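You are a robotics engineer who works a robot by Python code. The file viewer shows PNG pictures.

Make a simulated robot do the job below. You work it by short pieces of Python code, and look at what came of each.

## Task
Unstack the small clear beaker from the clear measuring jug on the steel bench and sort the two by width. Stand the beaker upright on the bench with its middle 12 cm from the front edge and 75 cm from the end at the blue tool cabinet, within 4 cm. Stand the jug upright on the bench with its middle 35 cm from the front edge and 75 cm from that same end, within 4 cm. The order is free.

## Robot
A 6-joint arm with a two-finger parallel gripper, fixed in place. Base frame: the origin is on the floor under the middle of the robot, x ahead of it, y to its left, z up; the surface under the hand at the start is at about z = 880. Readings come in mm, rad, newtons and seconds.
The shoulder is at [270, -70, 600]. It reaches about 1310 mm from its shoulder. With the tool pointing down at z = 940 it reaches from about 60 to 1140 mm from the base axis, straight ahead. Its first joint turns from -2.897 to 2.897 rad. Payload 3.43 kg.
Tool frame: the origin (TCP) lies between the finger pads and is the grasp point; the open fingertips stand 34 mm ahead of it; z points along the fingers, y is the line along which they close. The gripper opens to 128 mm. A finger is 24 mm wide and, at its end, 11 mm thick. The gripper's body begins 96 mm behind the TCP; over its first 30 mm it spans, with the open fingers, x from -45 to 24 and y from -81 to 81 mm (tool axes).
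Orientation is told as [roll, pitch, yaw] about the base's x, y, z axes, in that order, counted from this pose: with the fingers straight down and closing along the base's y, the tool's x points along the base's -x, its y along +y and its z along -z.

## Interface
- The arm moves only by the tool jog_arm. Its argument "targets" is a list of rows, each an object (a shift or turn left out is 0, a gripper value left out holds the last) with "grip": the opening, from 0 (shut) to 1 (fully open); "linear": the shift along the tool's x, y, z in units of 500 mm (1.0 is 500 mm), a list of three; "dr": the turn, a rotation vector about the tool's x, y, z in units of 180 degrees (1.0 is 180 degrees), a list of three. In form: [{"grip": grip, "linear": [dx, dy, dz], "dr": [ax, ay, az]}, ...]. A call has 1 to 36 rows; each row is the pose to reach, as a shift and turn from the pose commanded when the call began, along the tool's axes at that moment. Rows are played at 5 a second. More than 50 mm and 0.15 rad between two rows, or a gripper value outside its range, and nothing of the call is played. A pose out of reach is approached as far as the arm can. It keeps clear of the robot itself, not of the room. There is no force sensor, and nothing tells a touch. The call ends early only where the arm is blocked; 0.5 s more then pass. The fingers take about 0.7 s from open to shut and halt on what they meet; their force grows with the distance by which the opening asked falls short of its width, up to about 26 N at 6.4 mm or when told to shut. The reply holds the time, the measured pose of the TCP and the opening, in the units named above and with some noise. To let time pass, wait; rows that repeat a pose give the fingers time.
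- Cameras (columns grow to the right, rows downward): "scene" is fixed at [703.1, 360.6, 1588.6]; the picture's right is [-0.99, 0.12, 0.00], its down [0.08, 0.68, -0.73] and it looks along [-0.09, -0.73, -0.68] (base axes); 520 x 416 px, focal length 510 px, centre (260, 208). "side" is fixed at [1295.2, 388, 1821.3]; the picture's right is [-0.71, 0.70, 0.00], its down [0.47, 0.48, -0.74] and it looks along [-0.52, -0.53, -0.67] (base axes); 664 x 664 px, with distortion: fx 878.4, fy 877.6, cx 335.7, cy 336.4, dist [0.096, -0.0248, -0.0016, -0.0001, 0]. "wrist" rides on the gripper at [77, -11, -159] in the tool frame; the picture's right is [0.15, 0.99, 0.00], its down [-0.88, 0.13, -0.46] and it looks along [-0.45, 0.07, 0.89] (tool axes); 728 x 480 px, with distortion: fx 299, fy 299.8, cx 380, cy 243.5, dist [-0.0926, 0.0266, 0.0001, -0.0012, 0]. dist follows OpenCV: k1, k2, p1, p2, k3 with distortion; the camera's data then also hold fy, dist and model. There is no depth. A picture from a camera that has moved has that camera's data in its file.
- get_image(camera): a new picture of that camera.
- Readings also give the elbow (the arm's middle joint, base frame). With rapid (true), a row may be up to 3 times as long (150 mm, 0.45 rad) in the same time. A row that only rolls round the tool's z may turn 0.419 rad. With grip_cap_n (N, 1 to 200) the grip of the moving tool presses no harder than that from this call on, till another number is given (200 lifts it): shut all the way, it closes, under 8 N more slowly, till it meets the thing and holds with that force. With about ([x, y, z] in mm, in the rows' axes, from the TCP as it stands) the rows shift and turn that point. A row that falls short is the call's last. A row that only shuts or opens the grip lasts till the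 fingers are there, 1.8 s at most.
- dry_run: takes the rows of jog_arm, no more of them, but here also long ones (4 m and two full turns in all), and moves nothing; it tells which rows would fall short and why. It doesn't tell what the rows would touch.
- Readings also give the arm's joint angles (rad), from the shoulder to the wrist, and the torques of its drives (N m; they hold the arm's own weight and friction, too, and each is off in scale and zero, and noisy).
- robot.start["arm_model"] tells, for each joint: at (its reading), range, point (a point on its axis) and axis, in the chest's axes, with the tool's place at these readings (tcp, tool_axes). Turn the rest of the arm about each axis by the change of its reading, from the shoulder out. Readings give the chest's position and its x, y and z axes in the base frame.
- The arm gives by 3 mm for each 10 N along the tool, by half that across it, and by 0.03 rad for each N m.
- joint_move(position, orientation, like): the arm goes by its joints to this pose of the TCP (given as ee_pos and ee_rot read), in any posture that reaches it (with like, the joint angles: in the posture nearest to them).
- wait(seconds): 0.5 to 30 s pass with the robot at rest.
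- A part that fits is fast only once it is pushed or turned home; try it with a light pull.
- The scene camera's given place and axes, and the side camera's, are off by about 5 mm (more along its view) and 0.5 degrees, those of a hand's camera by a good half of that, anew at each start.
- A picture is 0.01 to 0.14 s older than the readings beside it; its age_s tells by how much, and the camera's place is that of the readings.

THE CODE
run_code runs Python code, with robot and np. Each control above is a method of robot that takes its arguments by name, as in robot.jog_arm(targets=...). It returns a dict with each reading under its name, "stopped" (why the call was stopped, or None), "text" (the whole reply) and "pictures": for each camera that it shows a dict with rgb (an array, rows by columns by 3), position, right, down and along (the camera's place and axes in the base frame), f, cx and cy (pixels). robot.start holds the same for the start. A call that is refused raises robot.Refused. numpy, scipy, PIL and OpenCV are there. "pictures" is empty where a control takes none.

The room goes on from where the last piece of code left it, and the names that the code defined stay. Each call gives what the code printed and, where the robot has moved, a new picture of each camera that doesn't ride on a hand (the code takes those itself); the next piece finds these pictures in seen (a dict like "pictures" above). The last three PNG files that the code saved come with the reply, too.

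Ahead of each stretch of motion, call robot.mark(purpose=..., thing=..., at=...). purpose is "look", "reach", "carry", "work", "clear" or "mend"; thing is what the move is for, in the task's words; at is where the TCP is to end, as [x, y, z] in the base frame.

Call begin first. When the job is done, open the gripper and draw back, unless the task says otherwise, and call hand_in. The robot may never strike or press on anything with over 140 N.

Request:
begin()

```text
The code runs in /workdir/runs/start0.
clock: 0.0
ee_pos: [684.1, -318.6, 1079.3]
ee_rot: [0.001, -0.002, -0.001]
grip_width: 128.0
joint angles: [0.541, -0.049, 0.0, 1.381, 0.002, 1.808, -0.539]
joint torques: [0.63, -15.03, 0.61, -15.41, 0.06, -0.02, -0.01]
elbow: [283.9, -78.4, 1174.4]
chest position: [270.4, -1.0, 598.4]
chest axes: [[1.0, -0.0002, -0.0014], [0.0002, 1.0, 0.0012], [0.0014, -0.0012, 1.0]]
at 0 s; pictures: scene, side
```

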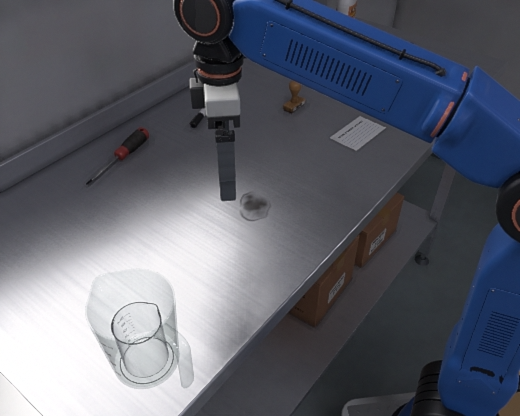

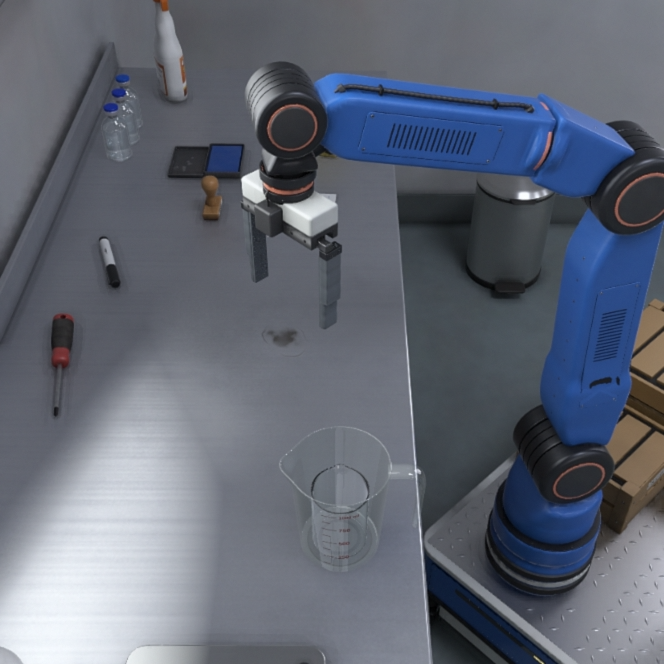

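```python
import numpy as np, cv2
from PIL import Image
print(robot.start.keys())
print(robot.start['text'])
print(robot.start['arm_model'])
def info(p):
    return {k:(v if k!='rgb' else v.shape) for k,v in p.items()}
P={}
for c in ['scene','side','wrist']:
    r=robot.get_image(camera=c)
    P[c]=r['pictures'][c]
    print(c,info(P[c]))
    Image.fromarray(P[c]['rgb']).resize((P[c]['rgb'].shape[1]*2,P[c]['rgb'].shape[0]*2),Image.LANCZOS).save(f'{c}0.png')
```

```text
dict_keys(['stopped', 'text', 'clock', 'ee_pos', 'ee_rot', 'grip_width', 'joint angles', 'joint torques', 'elbow', 'chest position', 'chest axes', 'pictures', 'arm_model'])
clock: 0.0
ee_pos: [684.1, -318.6, 1079.3]
ee_rot: [0.001, -0.002, -0.001]
grip_width: 128.0
joint angles: [0.541, -0.049, 0.0, 1.381, 0.002, 1.808, -0.539]
joint torques: [0.63, -15.03, 0.61, -15.41, 0.06, -0.02, -0.01]
elbow: [283.9, -78.4, 1174.4]
chest position: [270.4, -1.0, 598.4]
chest axes: [[1.0, -0.0002, -0.0014], [0.0002, 1.0, 0.0012], [0.0014, -0.0012, 1.0]]
{'at': [0.54123, -0.04817, 0.0, 1.38021, 0.00175, 1.80729, -0.54018], 'range': [[-2.86234, 2.86234], [-1.46608, 2.05949], [0.0, 0.0], [0.03491, 2.56563], [-2.86234, 2.86234], [-2.00713, 2.00713], [-3.00197, 3.00197]], 'point': [[-0.6, -69.5, -163.3], [-0.8, -69.3, 1.7], [-8.2, -64.8, 173.2], [13.2, -77.5, 575.6], [133.9, -150.0, 656.4], [409.9, -315.9, 735.4], [410.2, -316.0, 665.4]], 'axis': [[0.0014, -0.0012, -1.0], [0.5152, 0.8571, -0.0003], [0.0, 0.0, 0.0], [0.5152, 0.8571, -0.0003], [0.8324, -0.5003, 0.2383], [0.5148, 0.8573, 0.0014], [0.0043, -0.001, -1.0]], 'slides': [False, False, False, False, False, False, False], 'tcp': [411.0, -316.1, 484.4], 'tool_axes': [[-1.0, 0.0006, -0.0043], [0.0006, 1.0, -0.001], [0.0043, -0.001, -1.0]]}
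scene {'position': array([ 703.1,  360.6, 1588.6]), 'right': array([-0.9932,  0.1161,  0.    ]), 'down': array([ 0.079 ,  0.6756, -0.733 ]), 'along': array([-0.0851, -0.728 , -0.6802]), 'f': 509.6, 'cx': 260.0, 'cy': 208.0, 'age_s': 0.069, 'rgb': (416, 520, 3)}
side {'position': array([1295.2,  388. , 1821.3]), 'right': array([-0.713 ,  0.7011,  0.    ]), 'down': array([ 0.4722,  0.4802, -0.7392]), 'along': array([-0.5183, -0.5271, -0.6735]), 'f': 878.4, 'cx': 335.7, 'cy': 336.4, 'fy': 877.6, 'dist': array([ 0.096 , -0.0248, -0.0016, -0.0001,  0.    ]), 'model': 'radial', 'age_s': 0.077, 'rgb': (664, 664, 3)}
wrist {'position': array([ 606.8, -330.1, 1239.1]), 'right': array([-0.1457,  0.9893,  0.0031]), 'down': array([0.8802, 0.1282, 0.4571]), 'along': array([ 0.4519,  0.0694, -0.8894]), 'f': 299.0, 'cx': 380.0, 'cy': 243.5, 'fy': 299.8, 'dist': array([-0.0926,  0.0266,  0.0001, -0.0012,  0.    ]), 'model': 'radial', 'age_s': 0.044, 'rgb': (480, 728, 3)}
at 0 s; pictures: scene0.png, side0.png, wrist0.png
```

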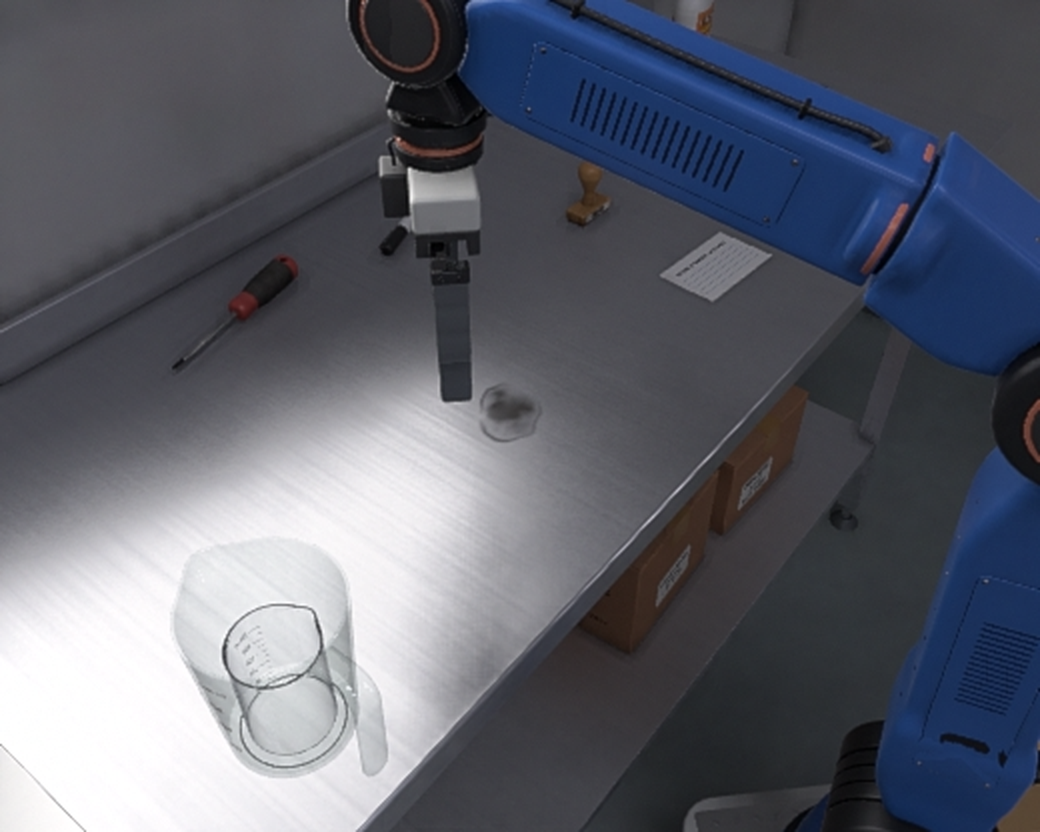

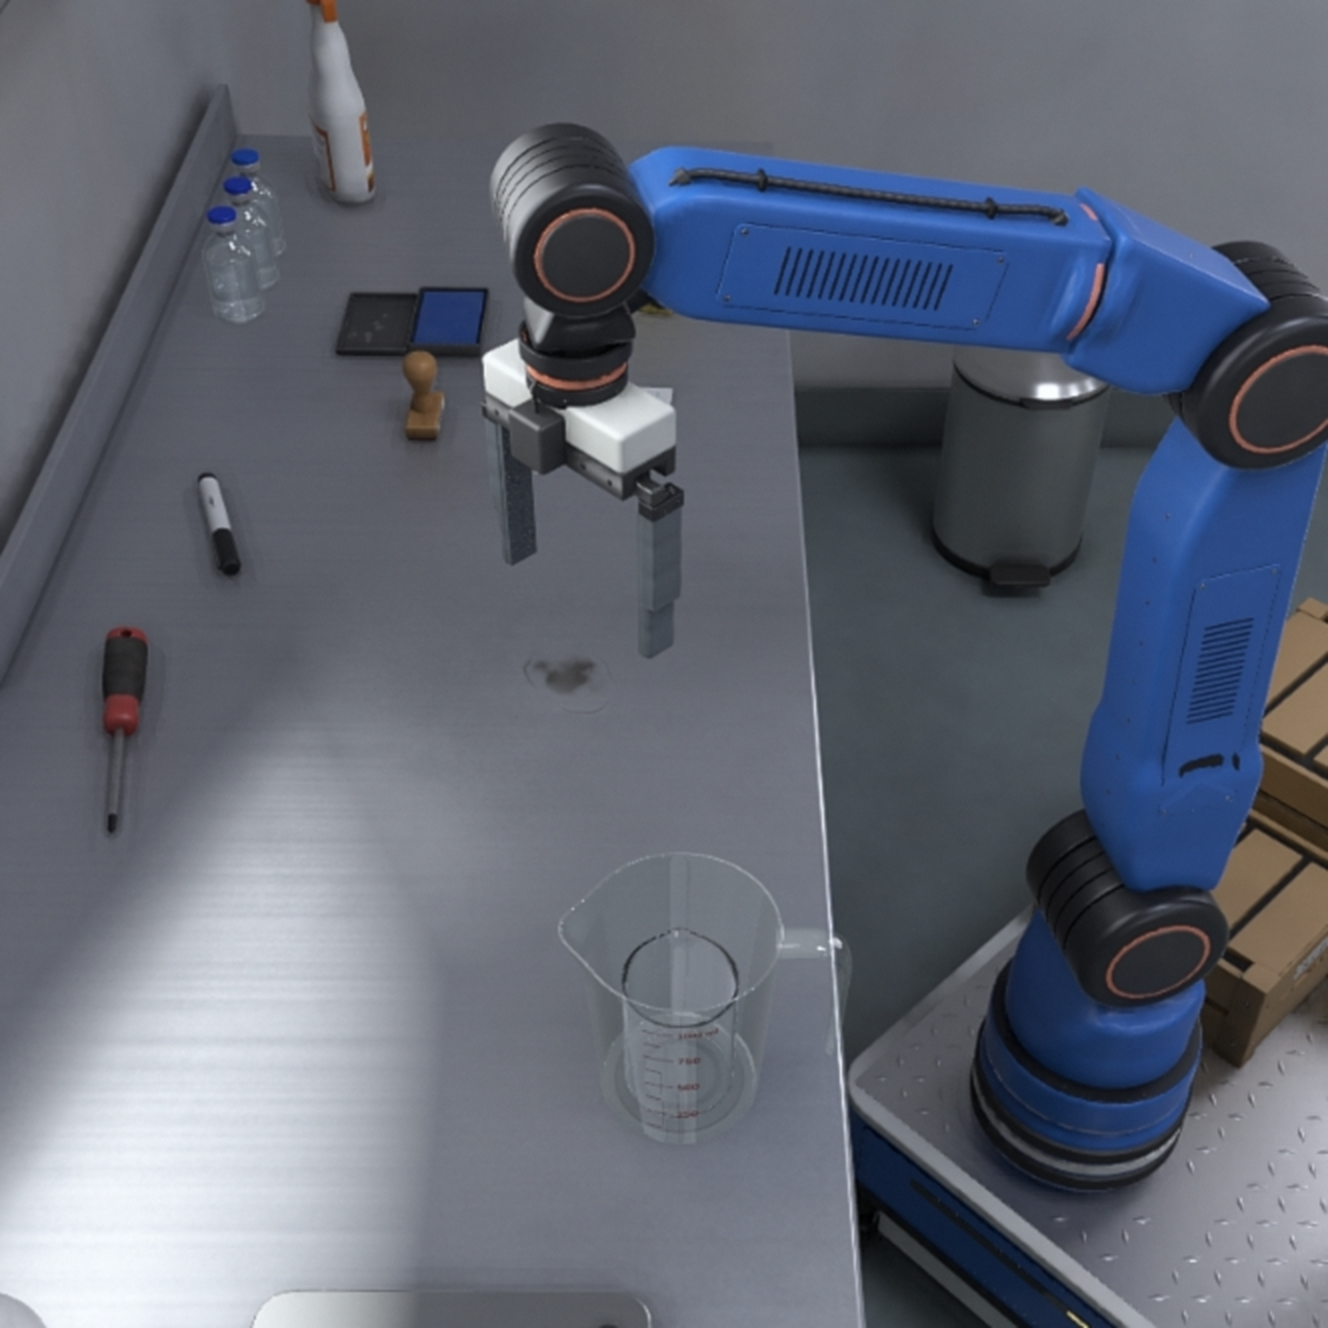

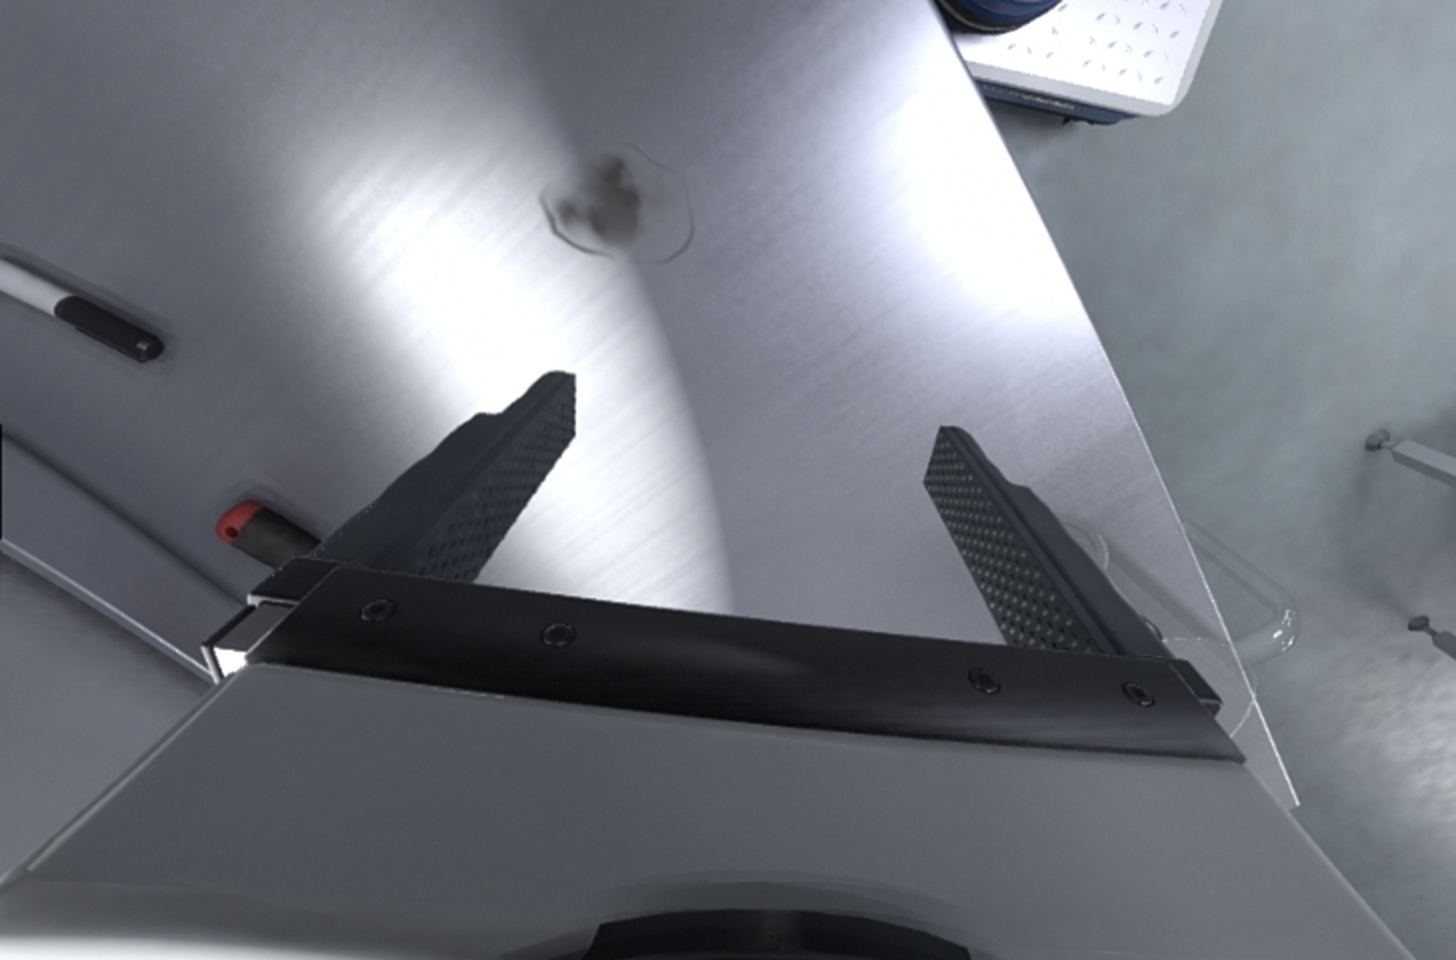

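```python
def Kd(p):
    K=np.array([[p['f'],0,p['cx']],[0,p.get('fy',p['f']),p['cy']],[0,0,1.]])
    return K,np.array(p.get('dist',np.zeros(5)),float)
def Rm(p):
    R=np.array([p['right'],p['down'],p['along']],float)
    U,_,Vt=np.linalg.svd(R); return U@Vt
def ray(p,uv):
    K,d=Kd(p)
    n=cv2.undistortPointsIter(np.array([[uv]],float),K,d,None,None,(3,100,1e-9))[0,0]
    v=Rm(p).T@np.array([n[0],n[1],1]); return v/np.linalg.norm(v)
def onz(p,uv,z=880):
    v=ray(p,uv); o=np.array(p['position'],float); return o+v*(z-o[2])/v[2]
def proj(p,X):
    K,d=Kd(p); X=np.atleast_2d(np.array(X,float))
    Xc=(X-p['position'])@Rm(p).T
    return cv2.projectPoints(Xc,np.zeros(3),np.zeros(3),K,d)[0][:,0]
def tri(obs):
    A=np.zeros((3,3));b=np.zeros(3)
    for p,uv in obs:
        v=ray(p,uv);M=np.eye(3)-np.outer(v,v);A+=M;b+=M@p['position']
    X=np.linalg.solve(A,b)
    return X,[np.round(proj(p,X)[0]-uv,1) for p,uv in obs]
def crop(p,box,s,name,gain=None):
    im=Image.fromarray(p['rgb'] if isinstance(p,dict) else p).crop(box)
    im=im.resize((im.width*s,im.height*s),Image.BICUBIC)
    if gain:
        a=np.array(im).astype(float); lo,hi=np.percentile(a,gain[0]),np.percentile(a,gain[1])
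        im=Image.fromarray(np.clip((a-lo)/(hi-lo)*255,0,255).astype(np.uint8))
    im.save(name); return im
np.set_printoptions(precision=1,suppress=True)
for uv in [(387,72),(398,220),(415,450),(430,660),(120,68)]: print('side',uv,onz(P['side'],uv))
for uv in [(180,414),(300,285),(430,146)]: print('scene',uv,onz(P['scene'],uv))
for uv in [(470,5),(545,160),(610,320),(648,402)]: print('wrist',uv,onz(P['wrist'],uv))
print('stain',tri([(P['side'],(283,338)),(P['scene'],(255,205)),(P['wrist'],(303,102))]))
print('screwdriver tip',tri([(P['side'],(56,415)),(P['scene'],(86.5,184.5))]))
crop(P['side'],(260,410,440,590),6,'a.png',(0.5,99.8))
crop(P['scene'],(70,255,210,400),7,'b.png')
crop(P['wrist'],(500,180,728,480),4,'c.png',(0.5,99.8))
```

```text
side (387, 72) [-160.1 -920.6  880. ]
side (398, 220) [ 263.2 -496.5  880. ]
side (415, 450) [ 656.9 -103.9  880. ]
side (430, 660) [874.2 110.8 880. ]
side (120, 68) [  276.5 -1368.5   880. ]
scene (180, 414) [777.7  17.3 880. ]
scene (300, 285) [ 567.7 -192.   880. ]
scene (430, 146) [ 192.3 -564.4  880. ]
wrist (470, 5) [ 511.3 -251.7  880. ]
wrist (545, 160) [ 647.1 -119.3  880. ]
wrist (610, 320) [875.3  98.4 880. ]
wrist (648, 402) [1074.9  305.3  880. ]
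stain (array([ 625.9, -413.6,  872.5]), [array([-0.2, -1.4]), array([-1.3,  1. ]), array([ 0.3, -1.9])])
screwdriver tip (array([ 975.3, -509.3,  883. ]), [array([-0.3, -0.9]), array([-0.1,  0.6])])
at 0 s; pictures: a.png, b.png, c.png
```

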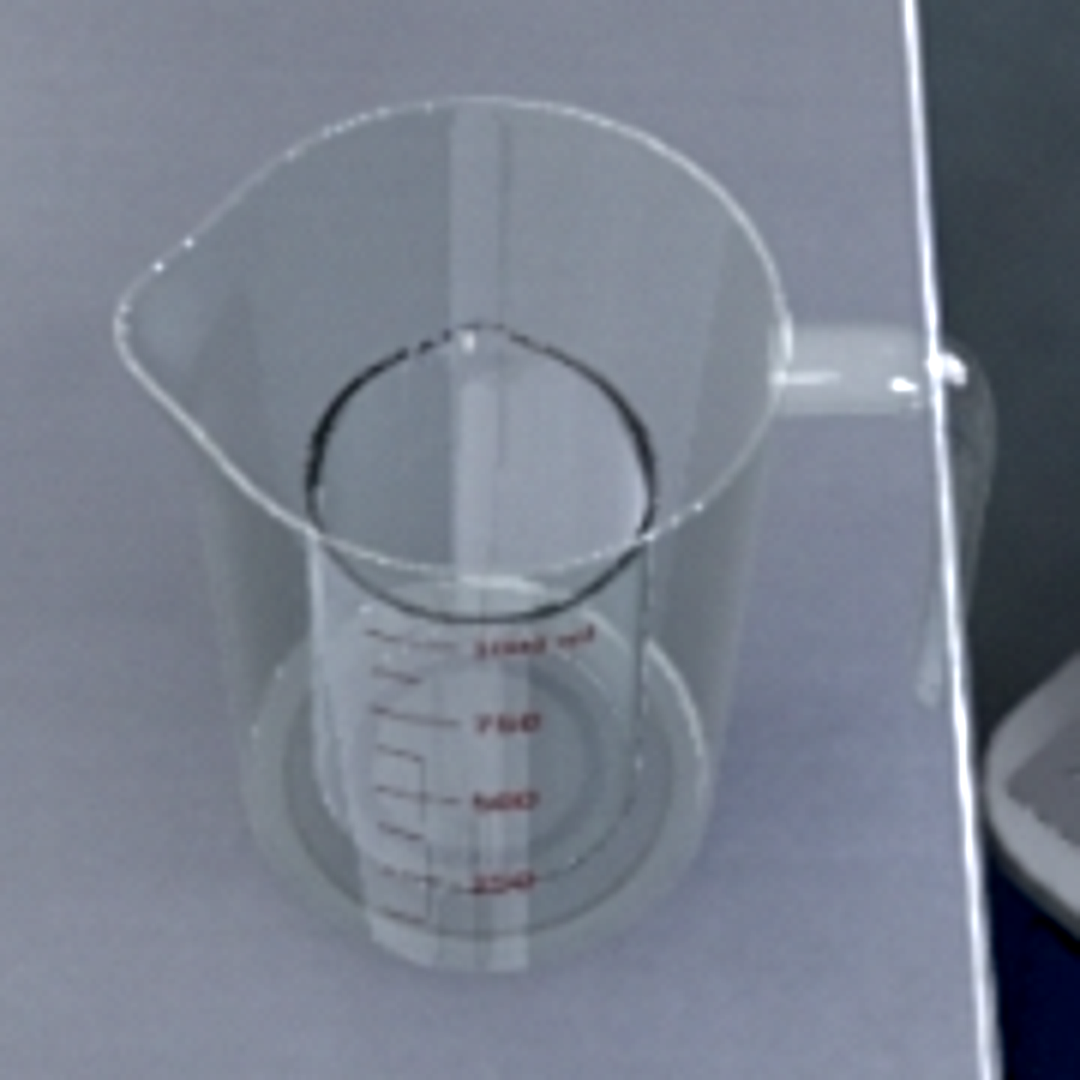

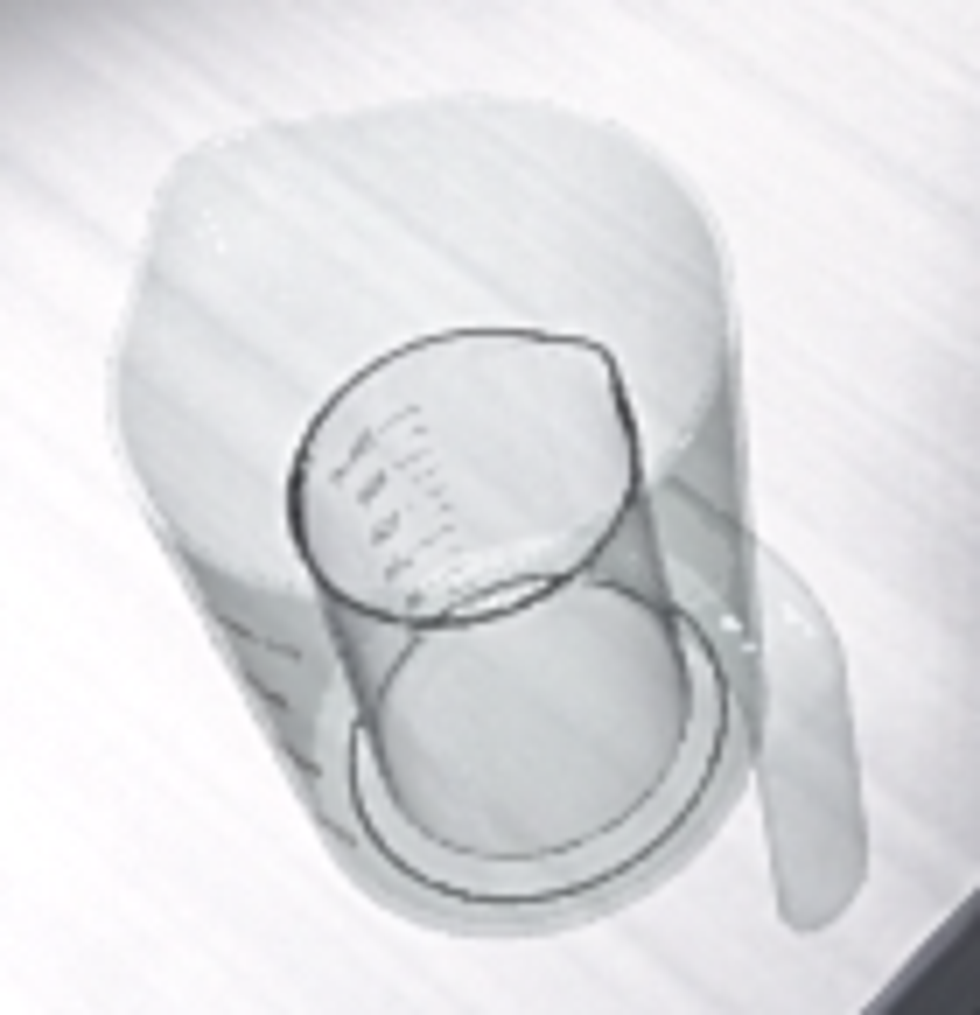

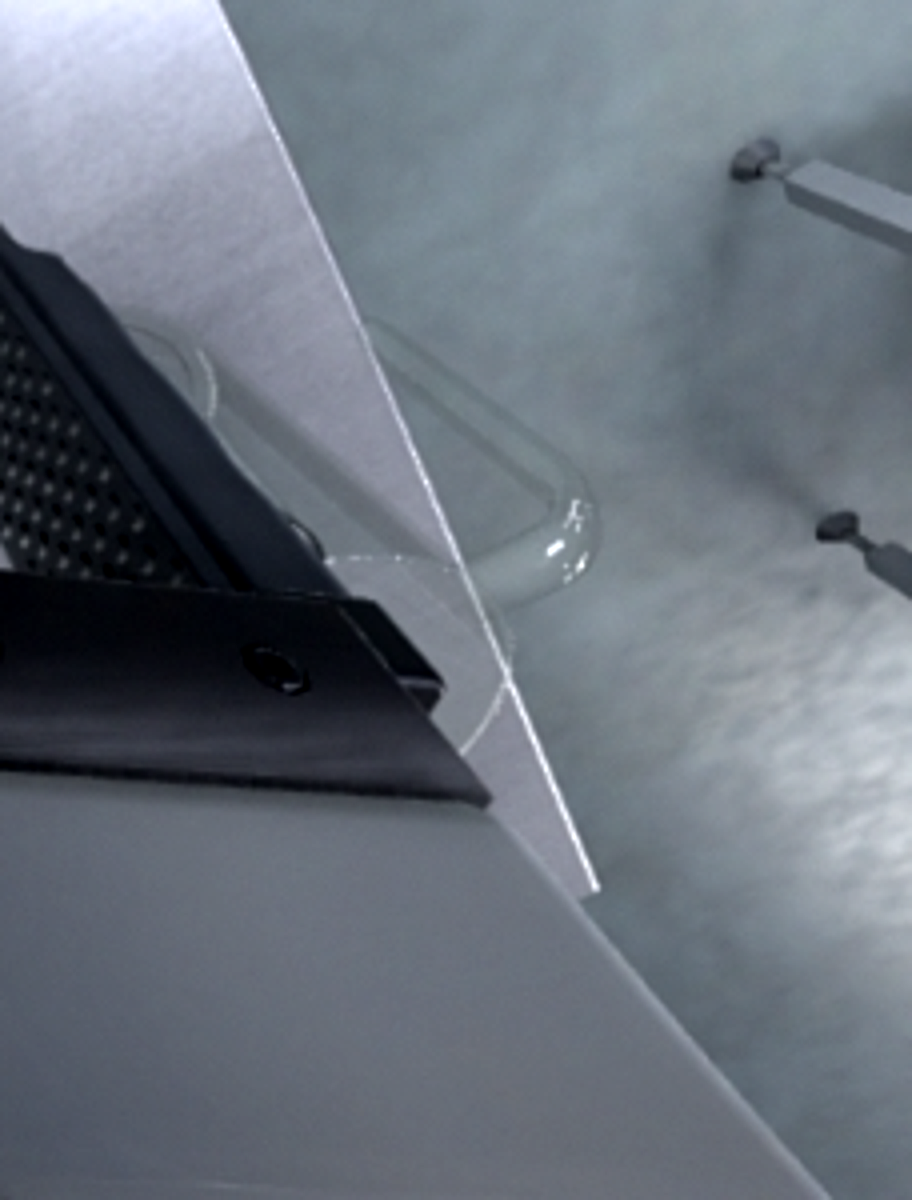

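```python
def avg(c,n=8):
    ps=[robot.get_image(camera=c)['pictures'][c] for _ in range(n)]
    p=dict(ps[-1]); p['f32']=np.mean([q['rgb'].astype(float) for q in ps],0); p['rgb']=np.clip(p['f32']+.5,0,255).astype(np.uint8)
    for k in ['position','right','down','along']: p[k]=np.mean([q[k] for q in ps],0)
    return p
A0={c:avg(c) for c in ['scene','side','wrist']}
from scipy.optimize import least_squares
def S(pts): return np.array(pts)/6+np.array([260,410])-0.5
def C(pts): return np.array(pts)/7+np.array([70,255])-0.5
def circ(c,r,n=360):
    t=np.linspace(0,2*np.pi,n); return np.c_[c[0]+r*np.cos(t),c[1]+r*np.sin(t),np.full(n,c[2])]
def fitc(obs,x0):
    def f(x):
        res=[]
        for p,pts in obs:
            for uv in pts:
                X=onz(p,uv,x[2]); res.append(np.hypot(X[0]-x[0],X[1]-x[1])-x[3])
        return res
    s=least_squares(f,x0); return s.x,np.round(s.fun,1)
bs=S([(311,490),(325,425),(360,380),(600,378),(640,435),(654,490),(640,545),(580,598),(485,621),(400,606),(340,560)])
bc=C([(295,500),(315,430),(380,366),(480,331),(635,470),(615,530),(560,580),(450,623),(370,616),(315,570)])
print('beaker rim',fitc([(A0['side'],bs),(A0['scene'],bc)],[800,-70,980,35]))
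js=S([(480,97),(600,118),(700,175),(765,260),(788,340),(765,430),(700,505),(600,555),(480,577),(380,563),(380,115)])
jc=C([(480,92),(600,118),(690,190),(730,290),(725,380),(685,440),(112,400),(150,520),(230,585),(400,100)])
print('jug rim',fitc([(A0['side'],js),(A0['scene'],jc)],[800,-70,1040,55]))
js=S([(243,770),(270,860),(350,935),(480,972),(600,940),(680,870),(712,780)])
jc=C([(350,870),(420,922),(510,938),(620,912),(710,845),(755,770)])
print('jug base',fitc([(A0['side'],js),(A0['scene'],jc)],[800,-70,880,55]))
js=S([(283,775),(310,860),(380,918),(480,940),(590,912),(650,850),(672,780)])
jc=C([(352,760),(380,840),(440,888),(510,901),(610,878),(690,810),(725,710),(690,620)])
print('jug inner base',fitc([(A0['side'],js),(A0['scene'],jc)],[800,-70,880,55]))
print('beaker spout',tri([(A0['side'],S([(482,325)])[0]),(A0['scene'],C([(603,348)])[0])]))
print('jug spout',tri([(A0['side'],S([(118,325)])[0]),(A0['scene'],C([(180,160)])[0])]))
crop(A0['side'],(260,410,440,590),6,'a.png',(0.5,99.8))
crop(A0['scene'],(70,255,210,400),7,'b.png',(2,99.9))
crop(A0['side'],(220,150,380,350),5,'c.png',(0.5,99.8))
```

```text
beaker rim (array([830.3, -78.4, 974.1,  34.7]), array([-0.8, -1.3, -0.8, -0.2, -1. ,  0.3,  1.5,  1.4,  1.1,  1.1,  0.1,
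       -1.2,  0. ,  1.1,  2.3,  0.1,  0.2, -1.3, -1. , -0.3, -1.2]))
jug rim (array([ 830.9,  -80.1, 1019.4,   60.3]), array([-1.1, -0.8, -0.6, -0.3,  1.1,  1.2,  0.7, -0.4, -0.3, -0.9, -2.9,
        2.3,  1.2, -0.3, -0.5,  1. , -0.7, -1.5, -0.3,  0.8,  2.2]))
jug base (array([829.5, -79.9, 873.8,  49.5]), array([ 0. , -0.1,  0. ,  1.3,  0.7,  0.6,  0.7, -0.6, -0.8, -0.9, -0.7,
       -0.4, -0. ]))
jug inner base (array([830. , -80. , 872.9,  41.2]), array([-0.6,  0.3,  0.8,  1.2,  1.9,  1.1,  1. ,  0. , -1.3, -1.3, -1.5,
       -1.1, -0.9, -0.2,  0.5]))
beaker spout (array([ 803.1, -105.9,  974.9]), [array([-0.4, -0.9]), array([-0.1,  0.8])])
jug spout (array([ 881.9, -126.4, 1023.7]), [array([-0.2, -0.5]), array([-0.1,  0.5])])
at 0 s; pictures: a.png, b.png, c.png
```

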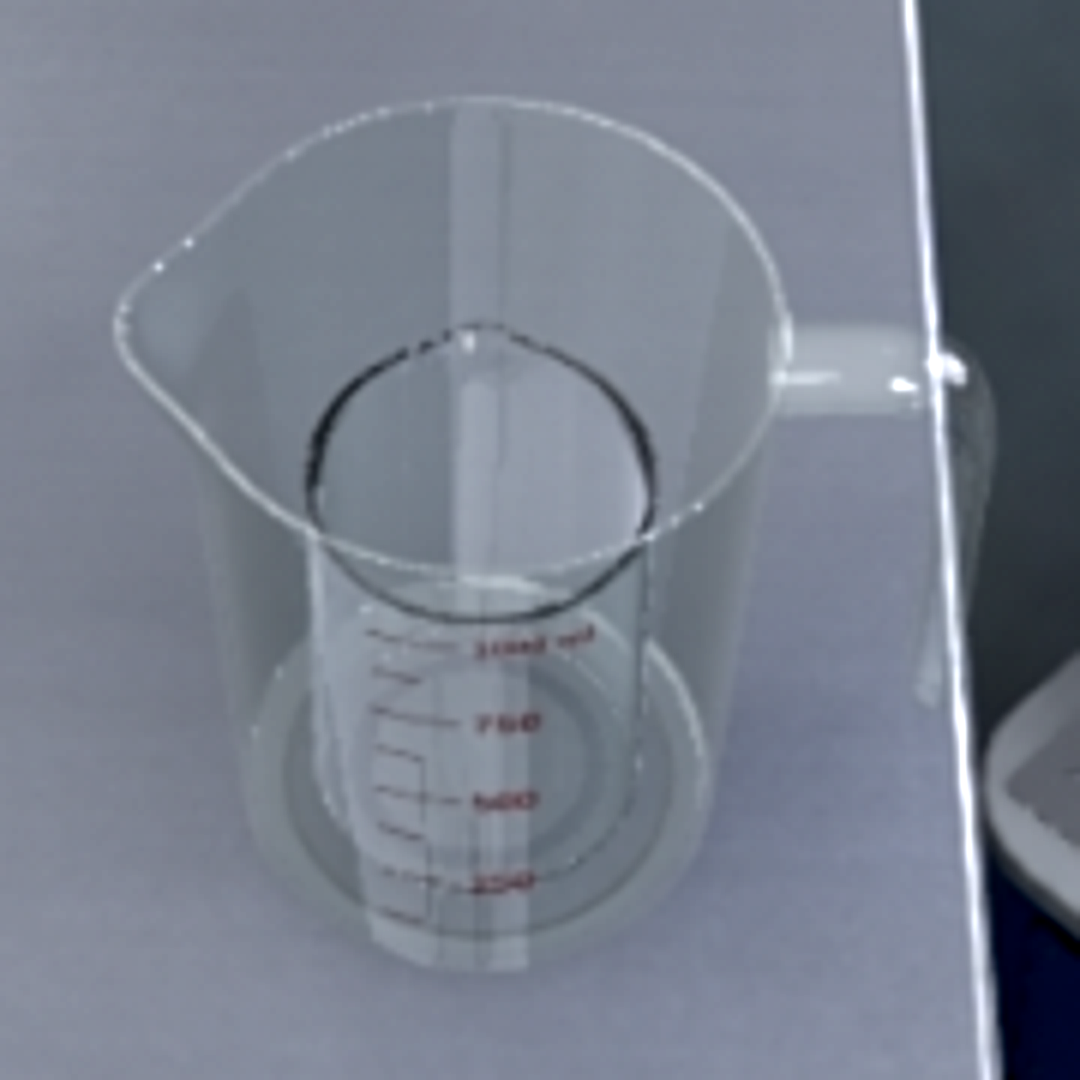

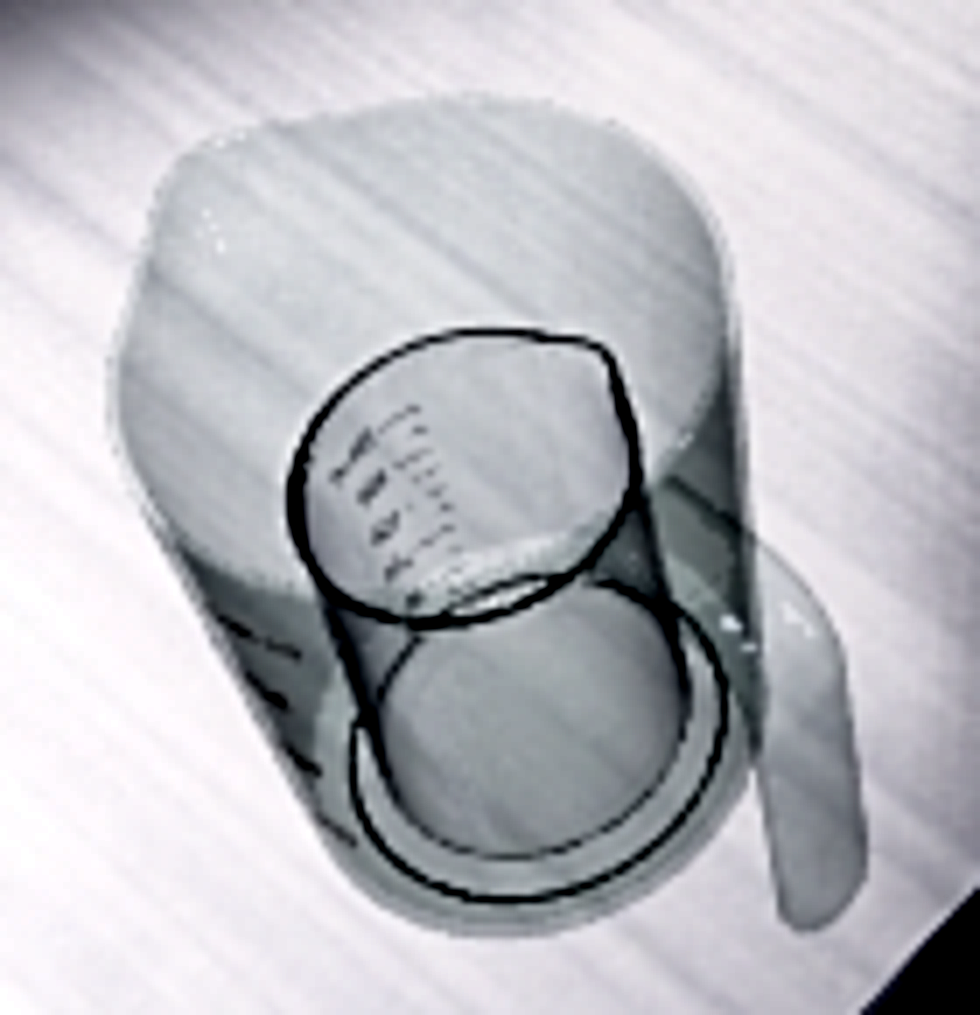

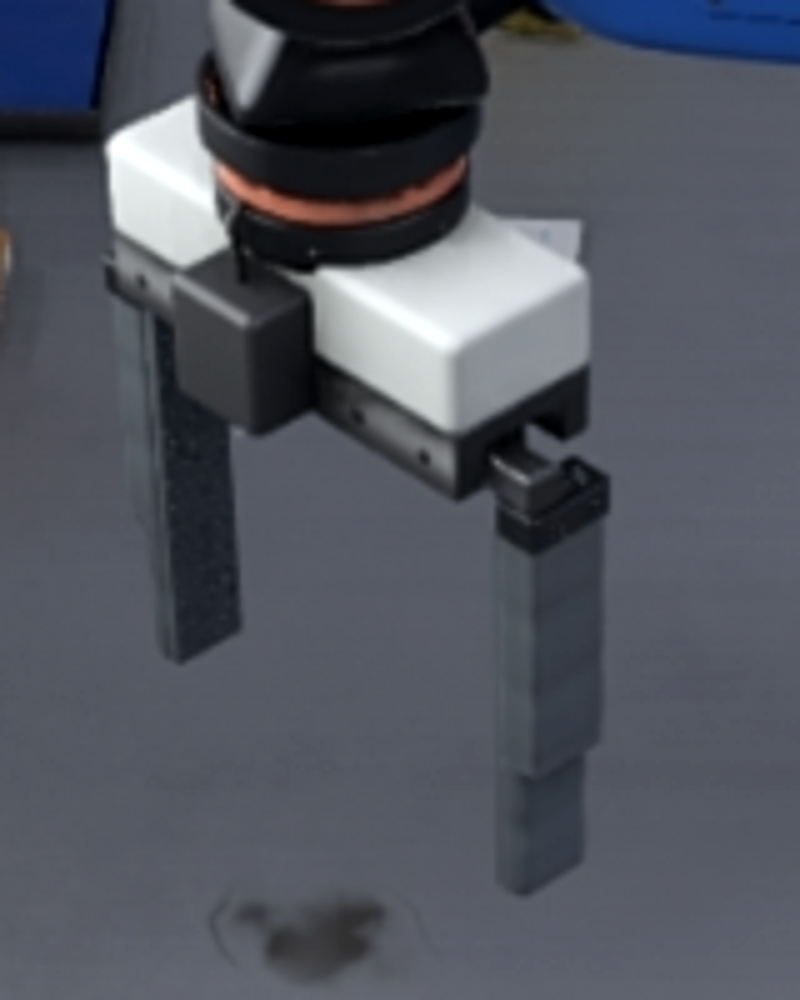

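```python
from scipy.spatial.transform import Rotation as Rot
R0=np.diag([-1.,1,-1])
def Rtool(rpy): return Rot.from_euler('xyz',rpy).as_matrix()@R0
r=robot.get_image(camera='wrist'); print(r['text'])
T0=np.array(r['ee_pos']); RT0=Rtool(r['ee_rot'])
w=A0['wrist']
def onplane(p,uv,o,n):
    v=ray(p,uv); c=np.array(p['position']); return c+v*((o-c)@n)/(v@n)
for nm,uv in [('L tip pad',(575,374)),('L tip out',(548,373)),('L step in',(503,412)),('L step out',(477,414)),('L upper',(390,490)),('L top',(312,557)),('R tip pad',(941,427)),('R tip out',(962,429)),('R step in',(1003,480)),('R step out',(1030,488)),('R top',(1168,655))]:
    X=onplane(w,np.array(uv)/2-.25,T0+RT0@np.array([12,0,0]),RT0[:,0]); print(nm,RT0.T@(X-T0))
print('floor at far wall',onz(A0['side'],(430,222),0), onz(A0['side'],(570,222),0))
print('legs',onz(w,(689,220),0),onz(w,(709,312),0))
crop(w,(130,170,310,310),6,'a.png',(0.5,70))
crop(w,(440,195,620,345),6,'b.png',(0.5,70))
crop(A0['scene'],(300,0,520,290),4,'c.png',(0.5,99))
```

```text
taken
Traceback (most recent call last):
  File "code4", line 6, in <module>
    T0=np.array(r['ee_pos']); RT0=Rtool(r['ee_rot'])
                ~^^^^^^^^^^
KeyError: 'ee_pos'
at 0 s; pictures: none, as the robot has not moved
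```

```python
print(r.keys())
T0=np.array(robot.start['ee_pos']); RT0=Rtool(robot.start['ee_rot'])
w=A0['wrist']
def onplane(p,uv,o,n):
    v=ray(p,uv); c=np.array(p['position']); return c+v*((o-c)@n)/(v@n)
for nm,uv in [('L tip pad',(575,374)),('L tip out',(548,373)),('L step in',(503,412)),('L step out',(477,414)),('L upper',(390,490)),('L top',(312,557)),('R tip pad',(941,427)),('R tip out',(962,429)),('R step in',(1003,480)),('R step out',(1030,488)),('R top',(1168,655))]:
    X=onplane(w,np.array(uv)/2-.25,T0+RT0@np.array([12,0,0]),RT0[:,0]); print(nm,RT0.T@(X-T0))
print('floor at far wall',onz(A0['side'],(430,222),0), onz(A0['side'],(570,222),0))
print('legs',onz(w,(689,220),0),onz(w,(709,312),0))
crop(w,(130,170,310,310),6,'a.png',(0.5,70))
crop(w,(440,195,620,345),6,'b.png',(0.5,70))
crop(A0['scene'],(300,0,520,290),4,'c.png',(0.5,99))
```

```text
dict_keys(['stopped', 'text', 'taken', 'pictures'])
L tip pad [ 12.  -64.2  34.2]
L tip out [ 12.  -72.5  31.6]
L step in [ 12.  -73.1  -6.2]
L step out [ 12.  -78.8  -9.9]
L upper [ 12.  -78.2 -54.4]
L top [ 12.  -78.3 -79.1]
R tip pad [12.  62.2 32.8]
R tip out [12.  70.3 34.1]
R step in [12.  70.2 -6.2]
R step out [12.  77.4 -9.3]
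R top [ 12.   76.4 -78.6]
floor at far wall [ -773.7 -1234.5     0. ] [-1124.2  -883.8     0. ]
legs [ 892.9 1235.1    0. ] [1402.6 1738.8    0. ]
at 0 s; pictures: a.png, b.png, c.png
```

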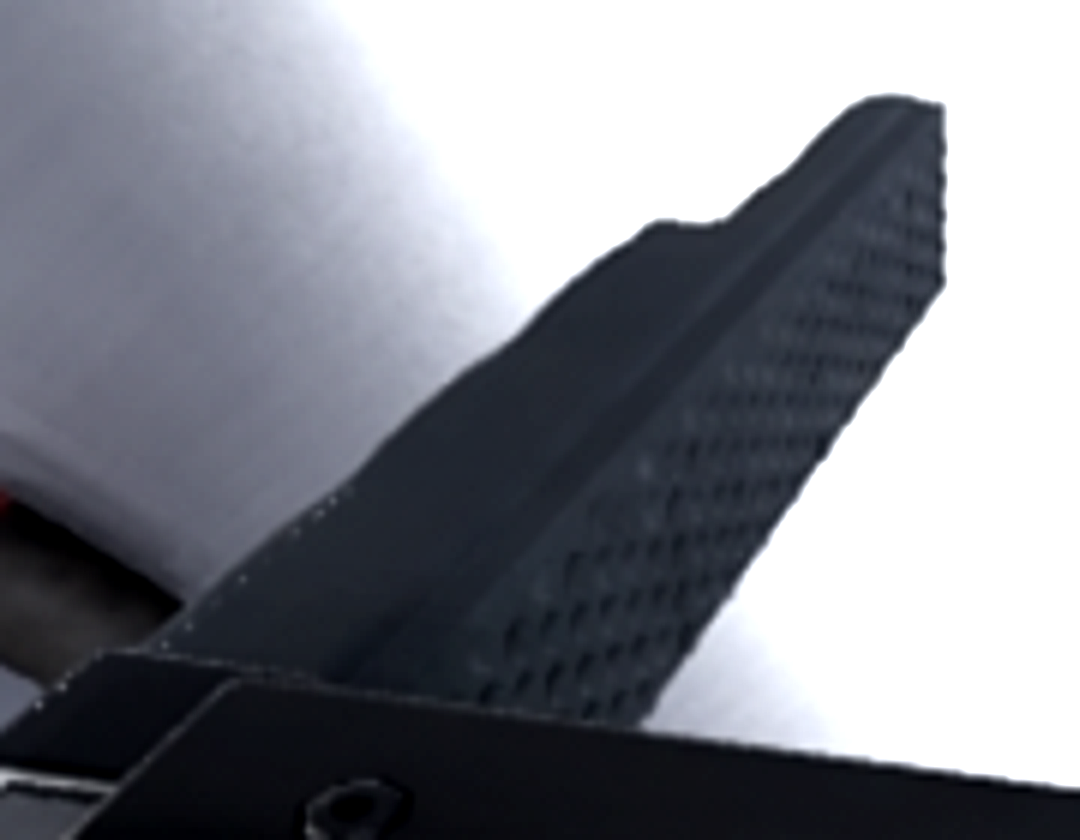

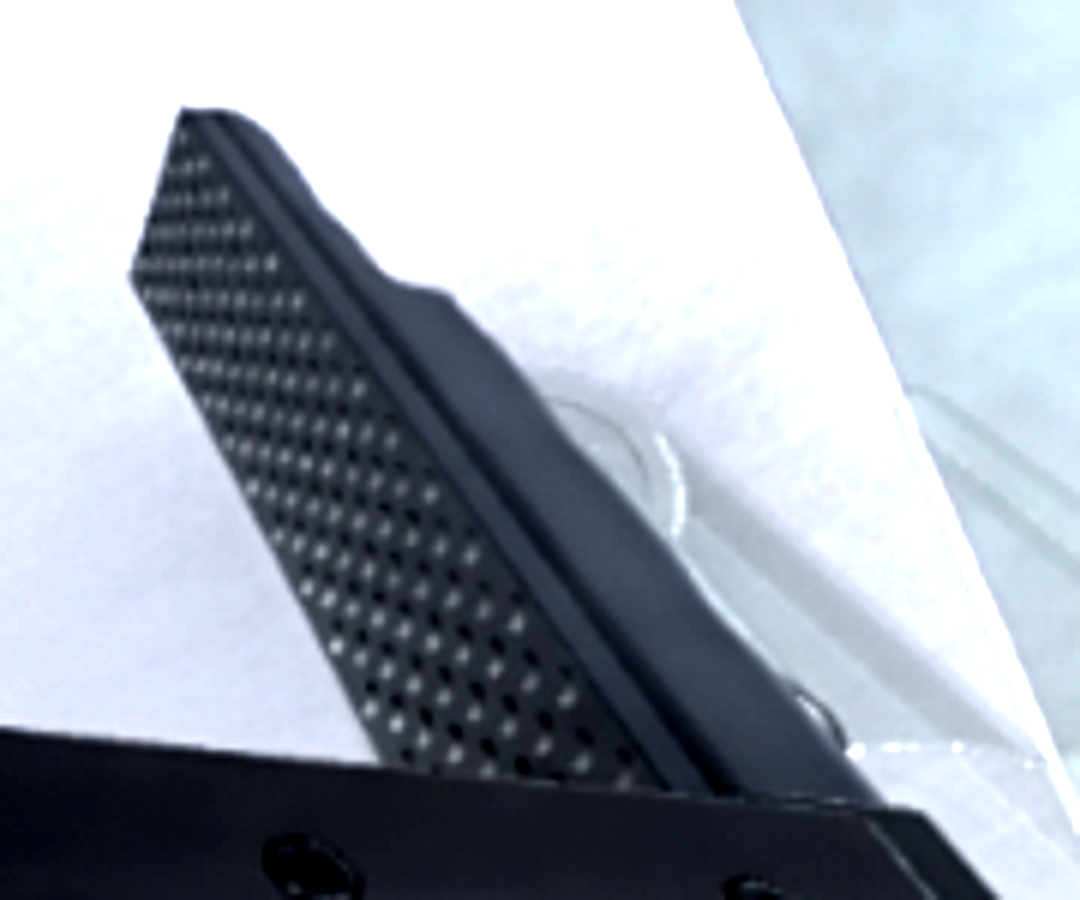

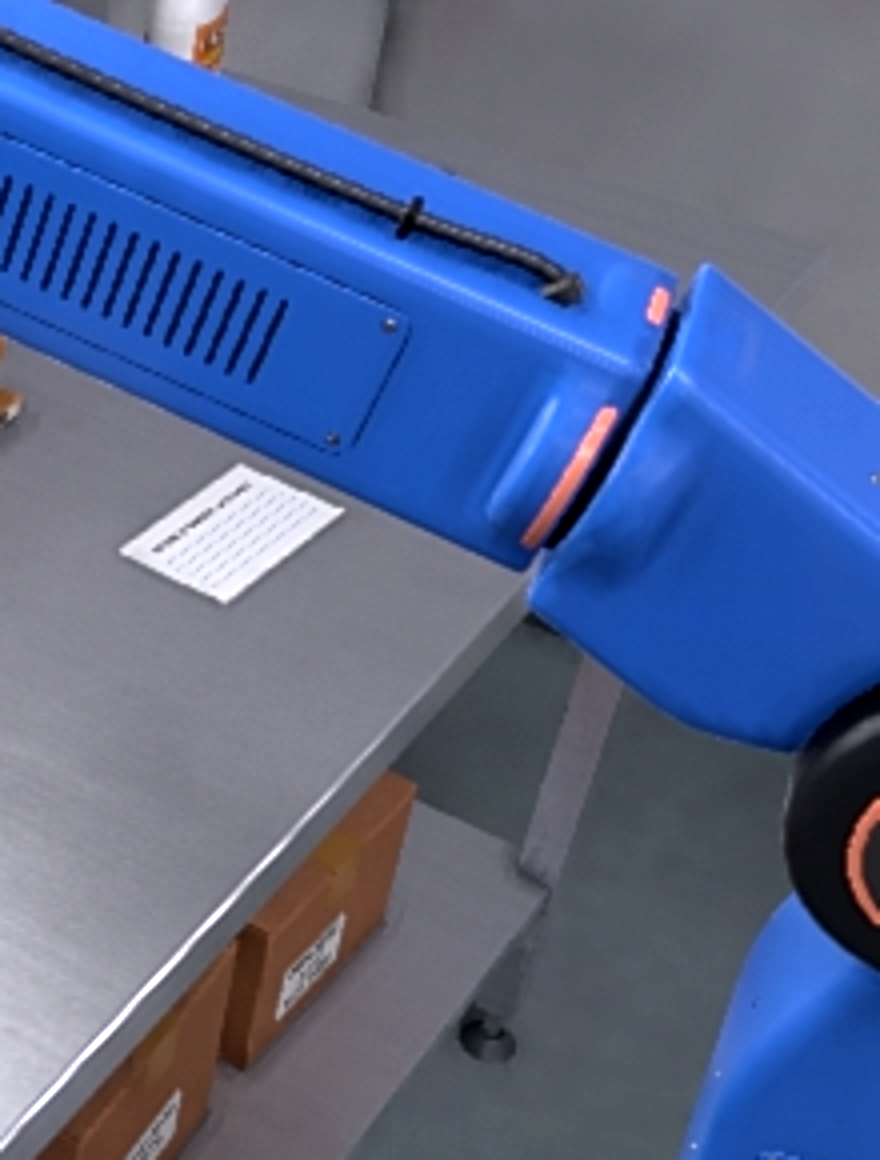

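```python
def Ryaw(deg,tilt=None):
    R=Rot.from_euler('z',deg,degrees=True).as_matrix()@R0
    return R
cmd={'p':np.array([684.1,-318.6,1079.3]),'R':Ryaw(0),'g':1.0}
def rows_of(poses):
    rows=[]
    for p,R,g in poses:
        d=cmd['R'].T@(np.array(p)-cmd['p'])/500
        rv=Rot.from_matrix(cmd['R'].T@R).as_rotvec()/np.pi
        rows.append({'grip':float(np.clip(g,0,1)),'linear':[float(x) for x in d],'dr':[float(x) for x in rv]})
    return rows
def check(poses):
    pp,RR=cmd['p'],cmd['R']; m=[0,0]
    for p,R,g in poses:
        m[0]=max(m[0],np.linalg.norm(np.array(p)-pp)); m[1]=max(m[1],Rot.from_matrix(RR.T@R).magnitude()); pp,RR=np.array(p),R
    return m
def play(poses,**kw):
    global last
    last=robot.jog_arm(targets=rows_of(poses),**kw)
    cmd['p'],cmd['R'],cmd['g']=np.array(poses[-1][0],float),poses[-1][1],poses[-1][2]
    print('stopped:',last['stopped']); print(last['text']); print('cmd',cmd['p'])
    return last
def ease(n):
    t=np.arange(1,n+1)/n; return 0.5-0.5*np.cos(np.pi*t)
def slerp(Ra,Rb,s): return Ra@Rot.from_rotvec(Rot.from_matrix(Ra.T@Rb).as_rotvec()*s).as_matrix()
def bez(pts,n,Rb=None,gb=None):
    pts=np.array(pts,float); t=np.linspace(0,1,600)[:,None,None]
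    Q=np.repeat(pts[None],600,0)
    while Q.shape[1]>1: Q=Q[:,:-1]*(1-t)+Q[:,1:]*t
    Q=Q[:,0]; L=np.r_[0,np.cumsum(np.linalg.norm(np.diff(Q,axis=0),axis=1))]; L/=L[-1]
    Rb=cmd['R'] if Rb is None else Rb; gb=cmd['g'] if gb is None else gb
    return [(np.array([np.interp(s,L,Q[:,k]) for k in range(3)]),slerp(cmd['R'],Rb,s),cmd['g']+(gb-cmd['g'])*s) for s in ease(n)]
u=np.array([1,1,0])/np.sqrt(2); v=np.array([1,-1,0])/np.sqrt(2)   # along the bench / away from the front edge
bc0=np.array([830.3,-79,0])
hov=bc0+31.5*u+[0,0,1105]
poses=bez([cmd['p'],(cmd['p']+hov)/2+[0,0,35],hov],12,Ryaw(-45),14/128)
print(check(poses),hov)
print(robot.dry_run(targets=rows_of(poses))['text'])
# predicted wrist view
camT=RT0.T@(w['position']-T0); camR=Rm(w)@RT0
def wcam(p,R):
    q=dict(w); q['position']=p+R@camT; M=camR@R.T; q['right'],q['down'],q['along']=M; return q
q=wcam(hov,Ryaw(-45))
c=np.array([1082,314,875.])
print(proj(q,[c,c+200*v,c+100*u+100*v,[830,-79,974],c+100*u-[0,0,500]]))
```

```text
[np.float64(40.76124970956472), 0.10163800133790064] [ 852.6  -56.7 1105. ]
every row is in reach
[[703.6 137.6]
 [628.7 265.1]
 [718.6 217.1]
 [347.4 174.7]
 [564.4 119.5]]
at 0 s; pictures: scene, side
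```

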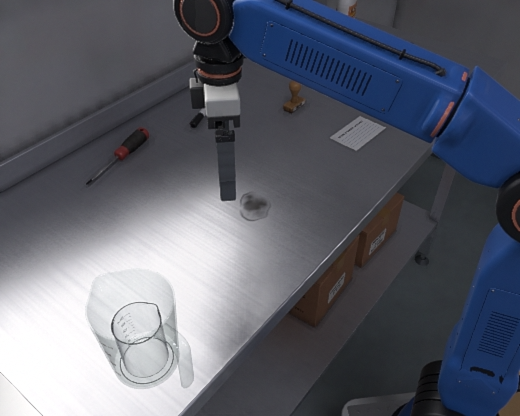

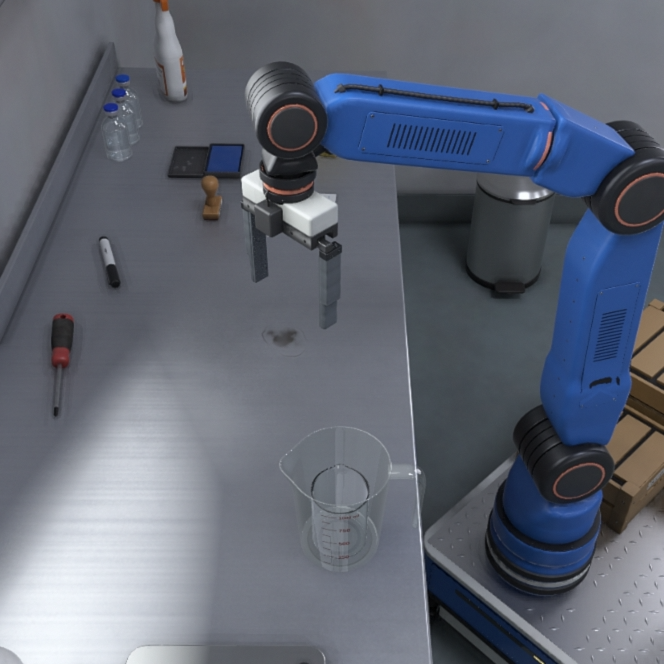

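```python
robot.mark(purpose='reach',thing='small clear beaker',at=[852.6,-56.7,984])
play(poses)
A1={c:avg(c,5) for c in ['scene','side','wrist']}
S1=last
crop(A1['wrist'],(0,0,728,480),2,'a.png')
crop(A1['wrist'],(260,80,460,280),5,'b.png',(1,99.8))
```

```text
stopped: None
clock: 4.0
ee_pos: [852.5, -57.6, 1107.3]
ee_rot: [-0.001, 0.003, -0.783]
grip_width: 13.8
joint angles: [-0.023, 0.161, 0.0, 1.073, 0.002, 1.908, 0.808]
joint torques: [0.28, -24.88, 0.5, -14.55, -0.12, 0.05, 0.13]
elbow: [405.5, -67.1, 1156.5]
joints allow a turn about the tool's z of: [2.094, -3.665]
chest position: [270.5, -0.6, 598.3]
chest axes: [[1.0, 0.0, -0.0017], [0.0, 1.0, 0.0007], [0.0017, -0.0007, 1.0]]
cmd [ 852.6  -56.7 1105. ]
at 4 s; pictures: scene, side, a.png, b.png
```

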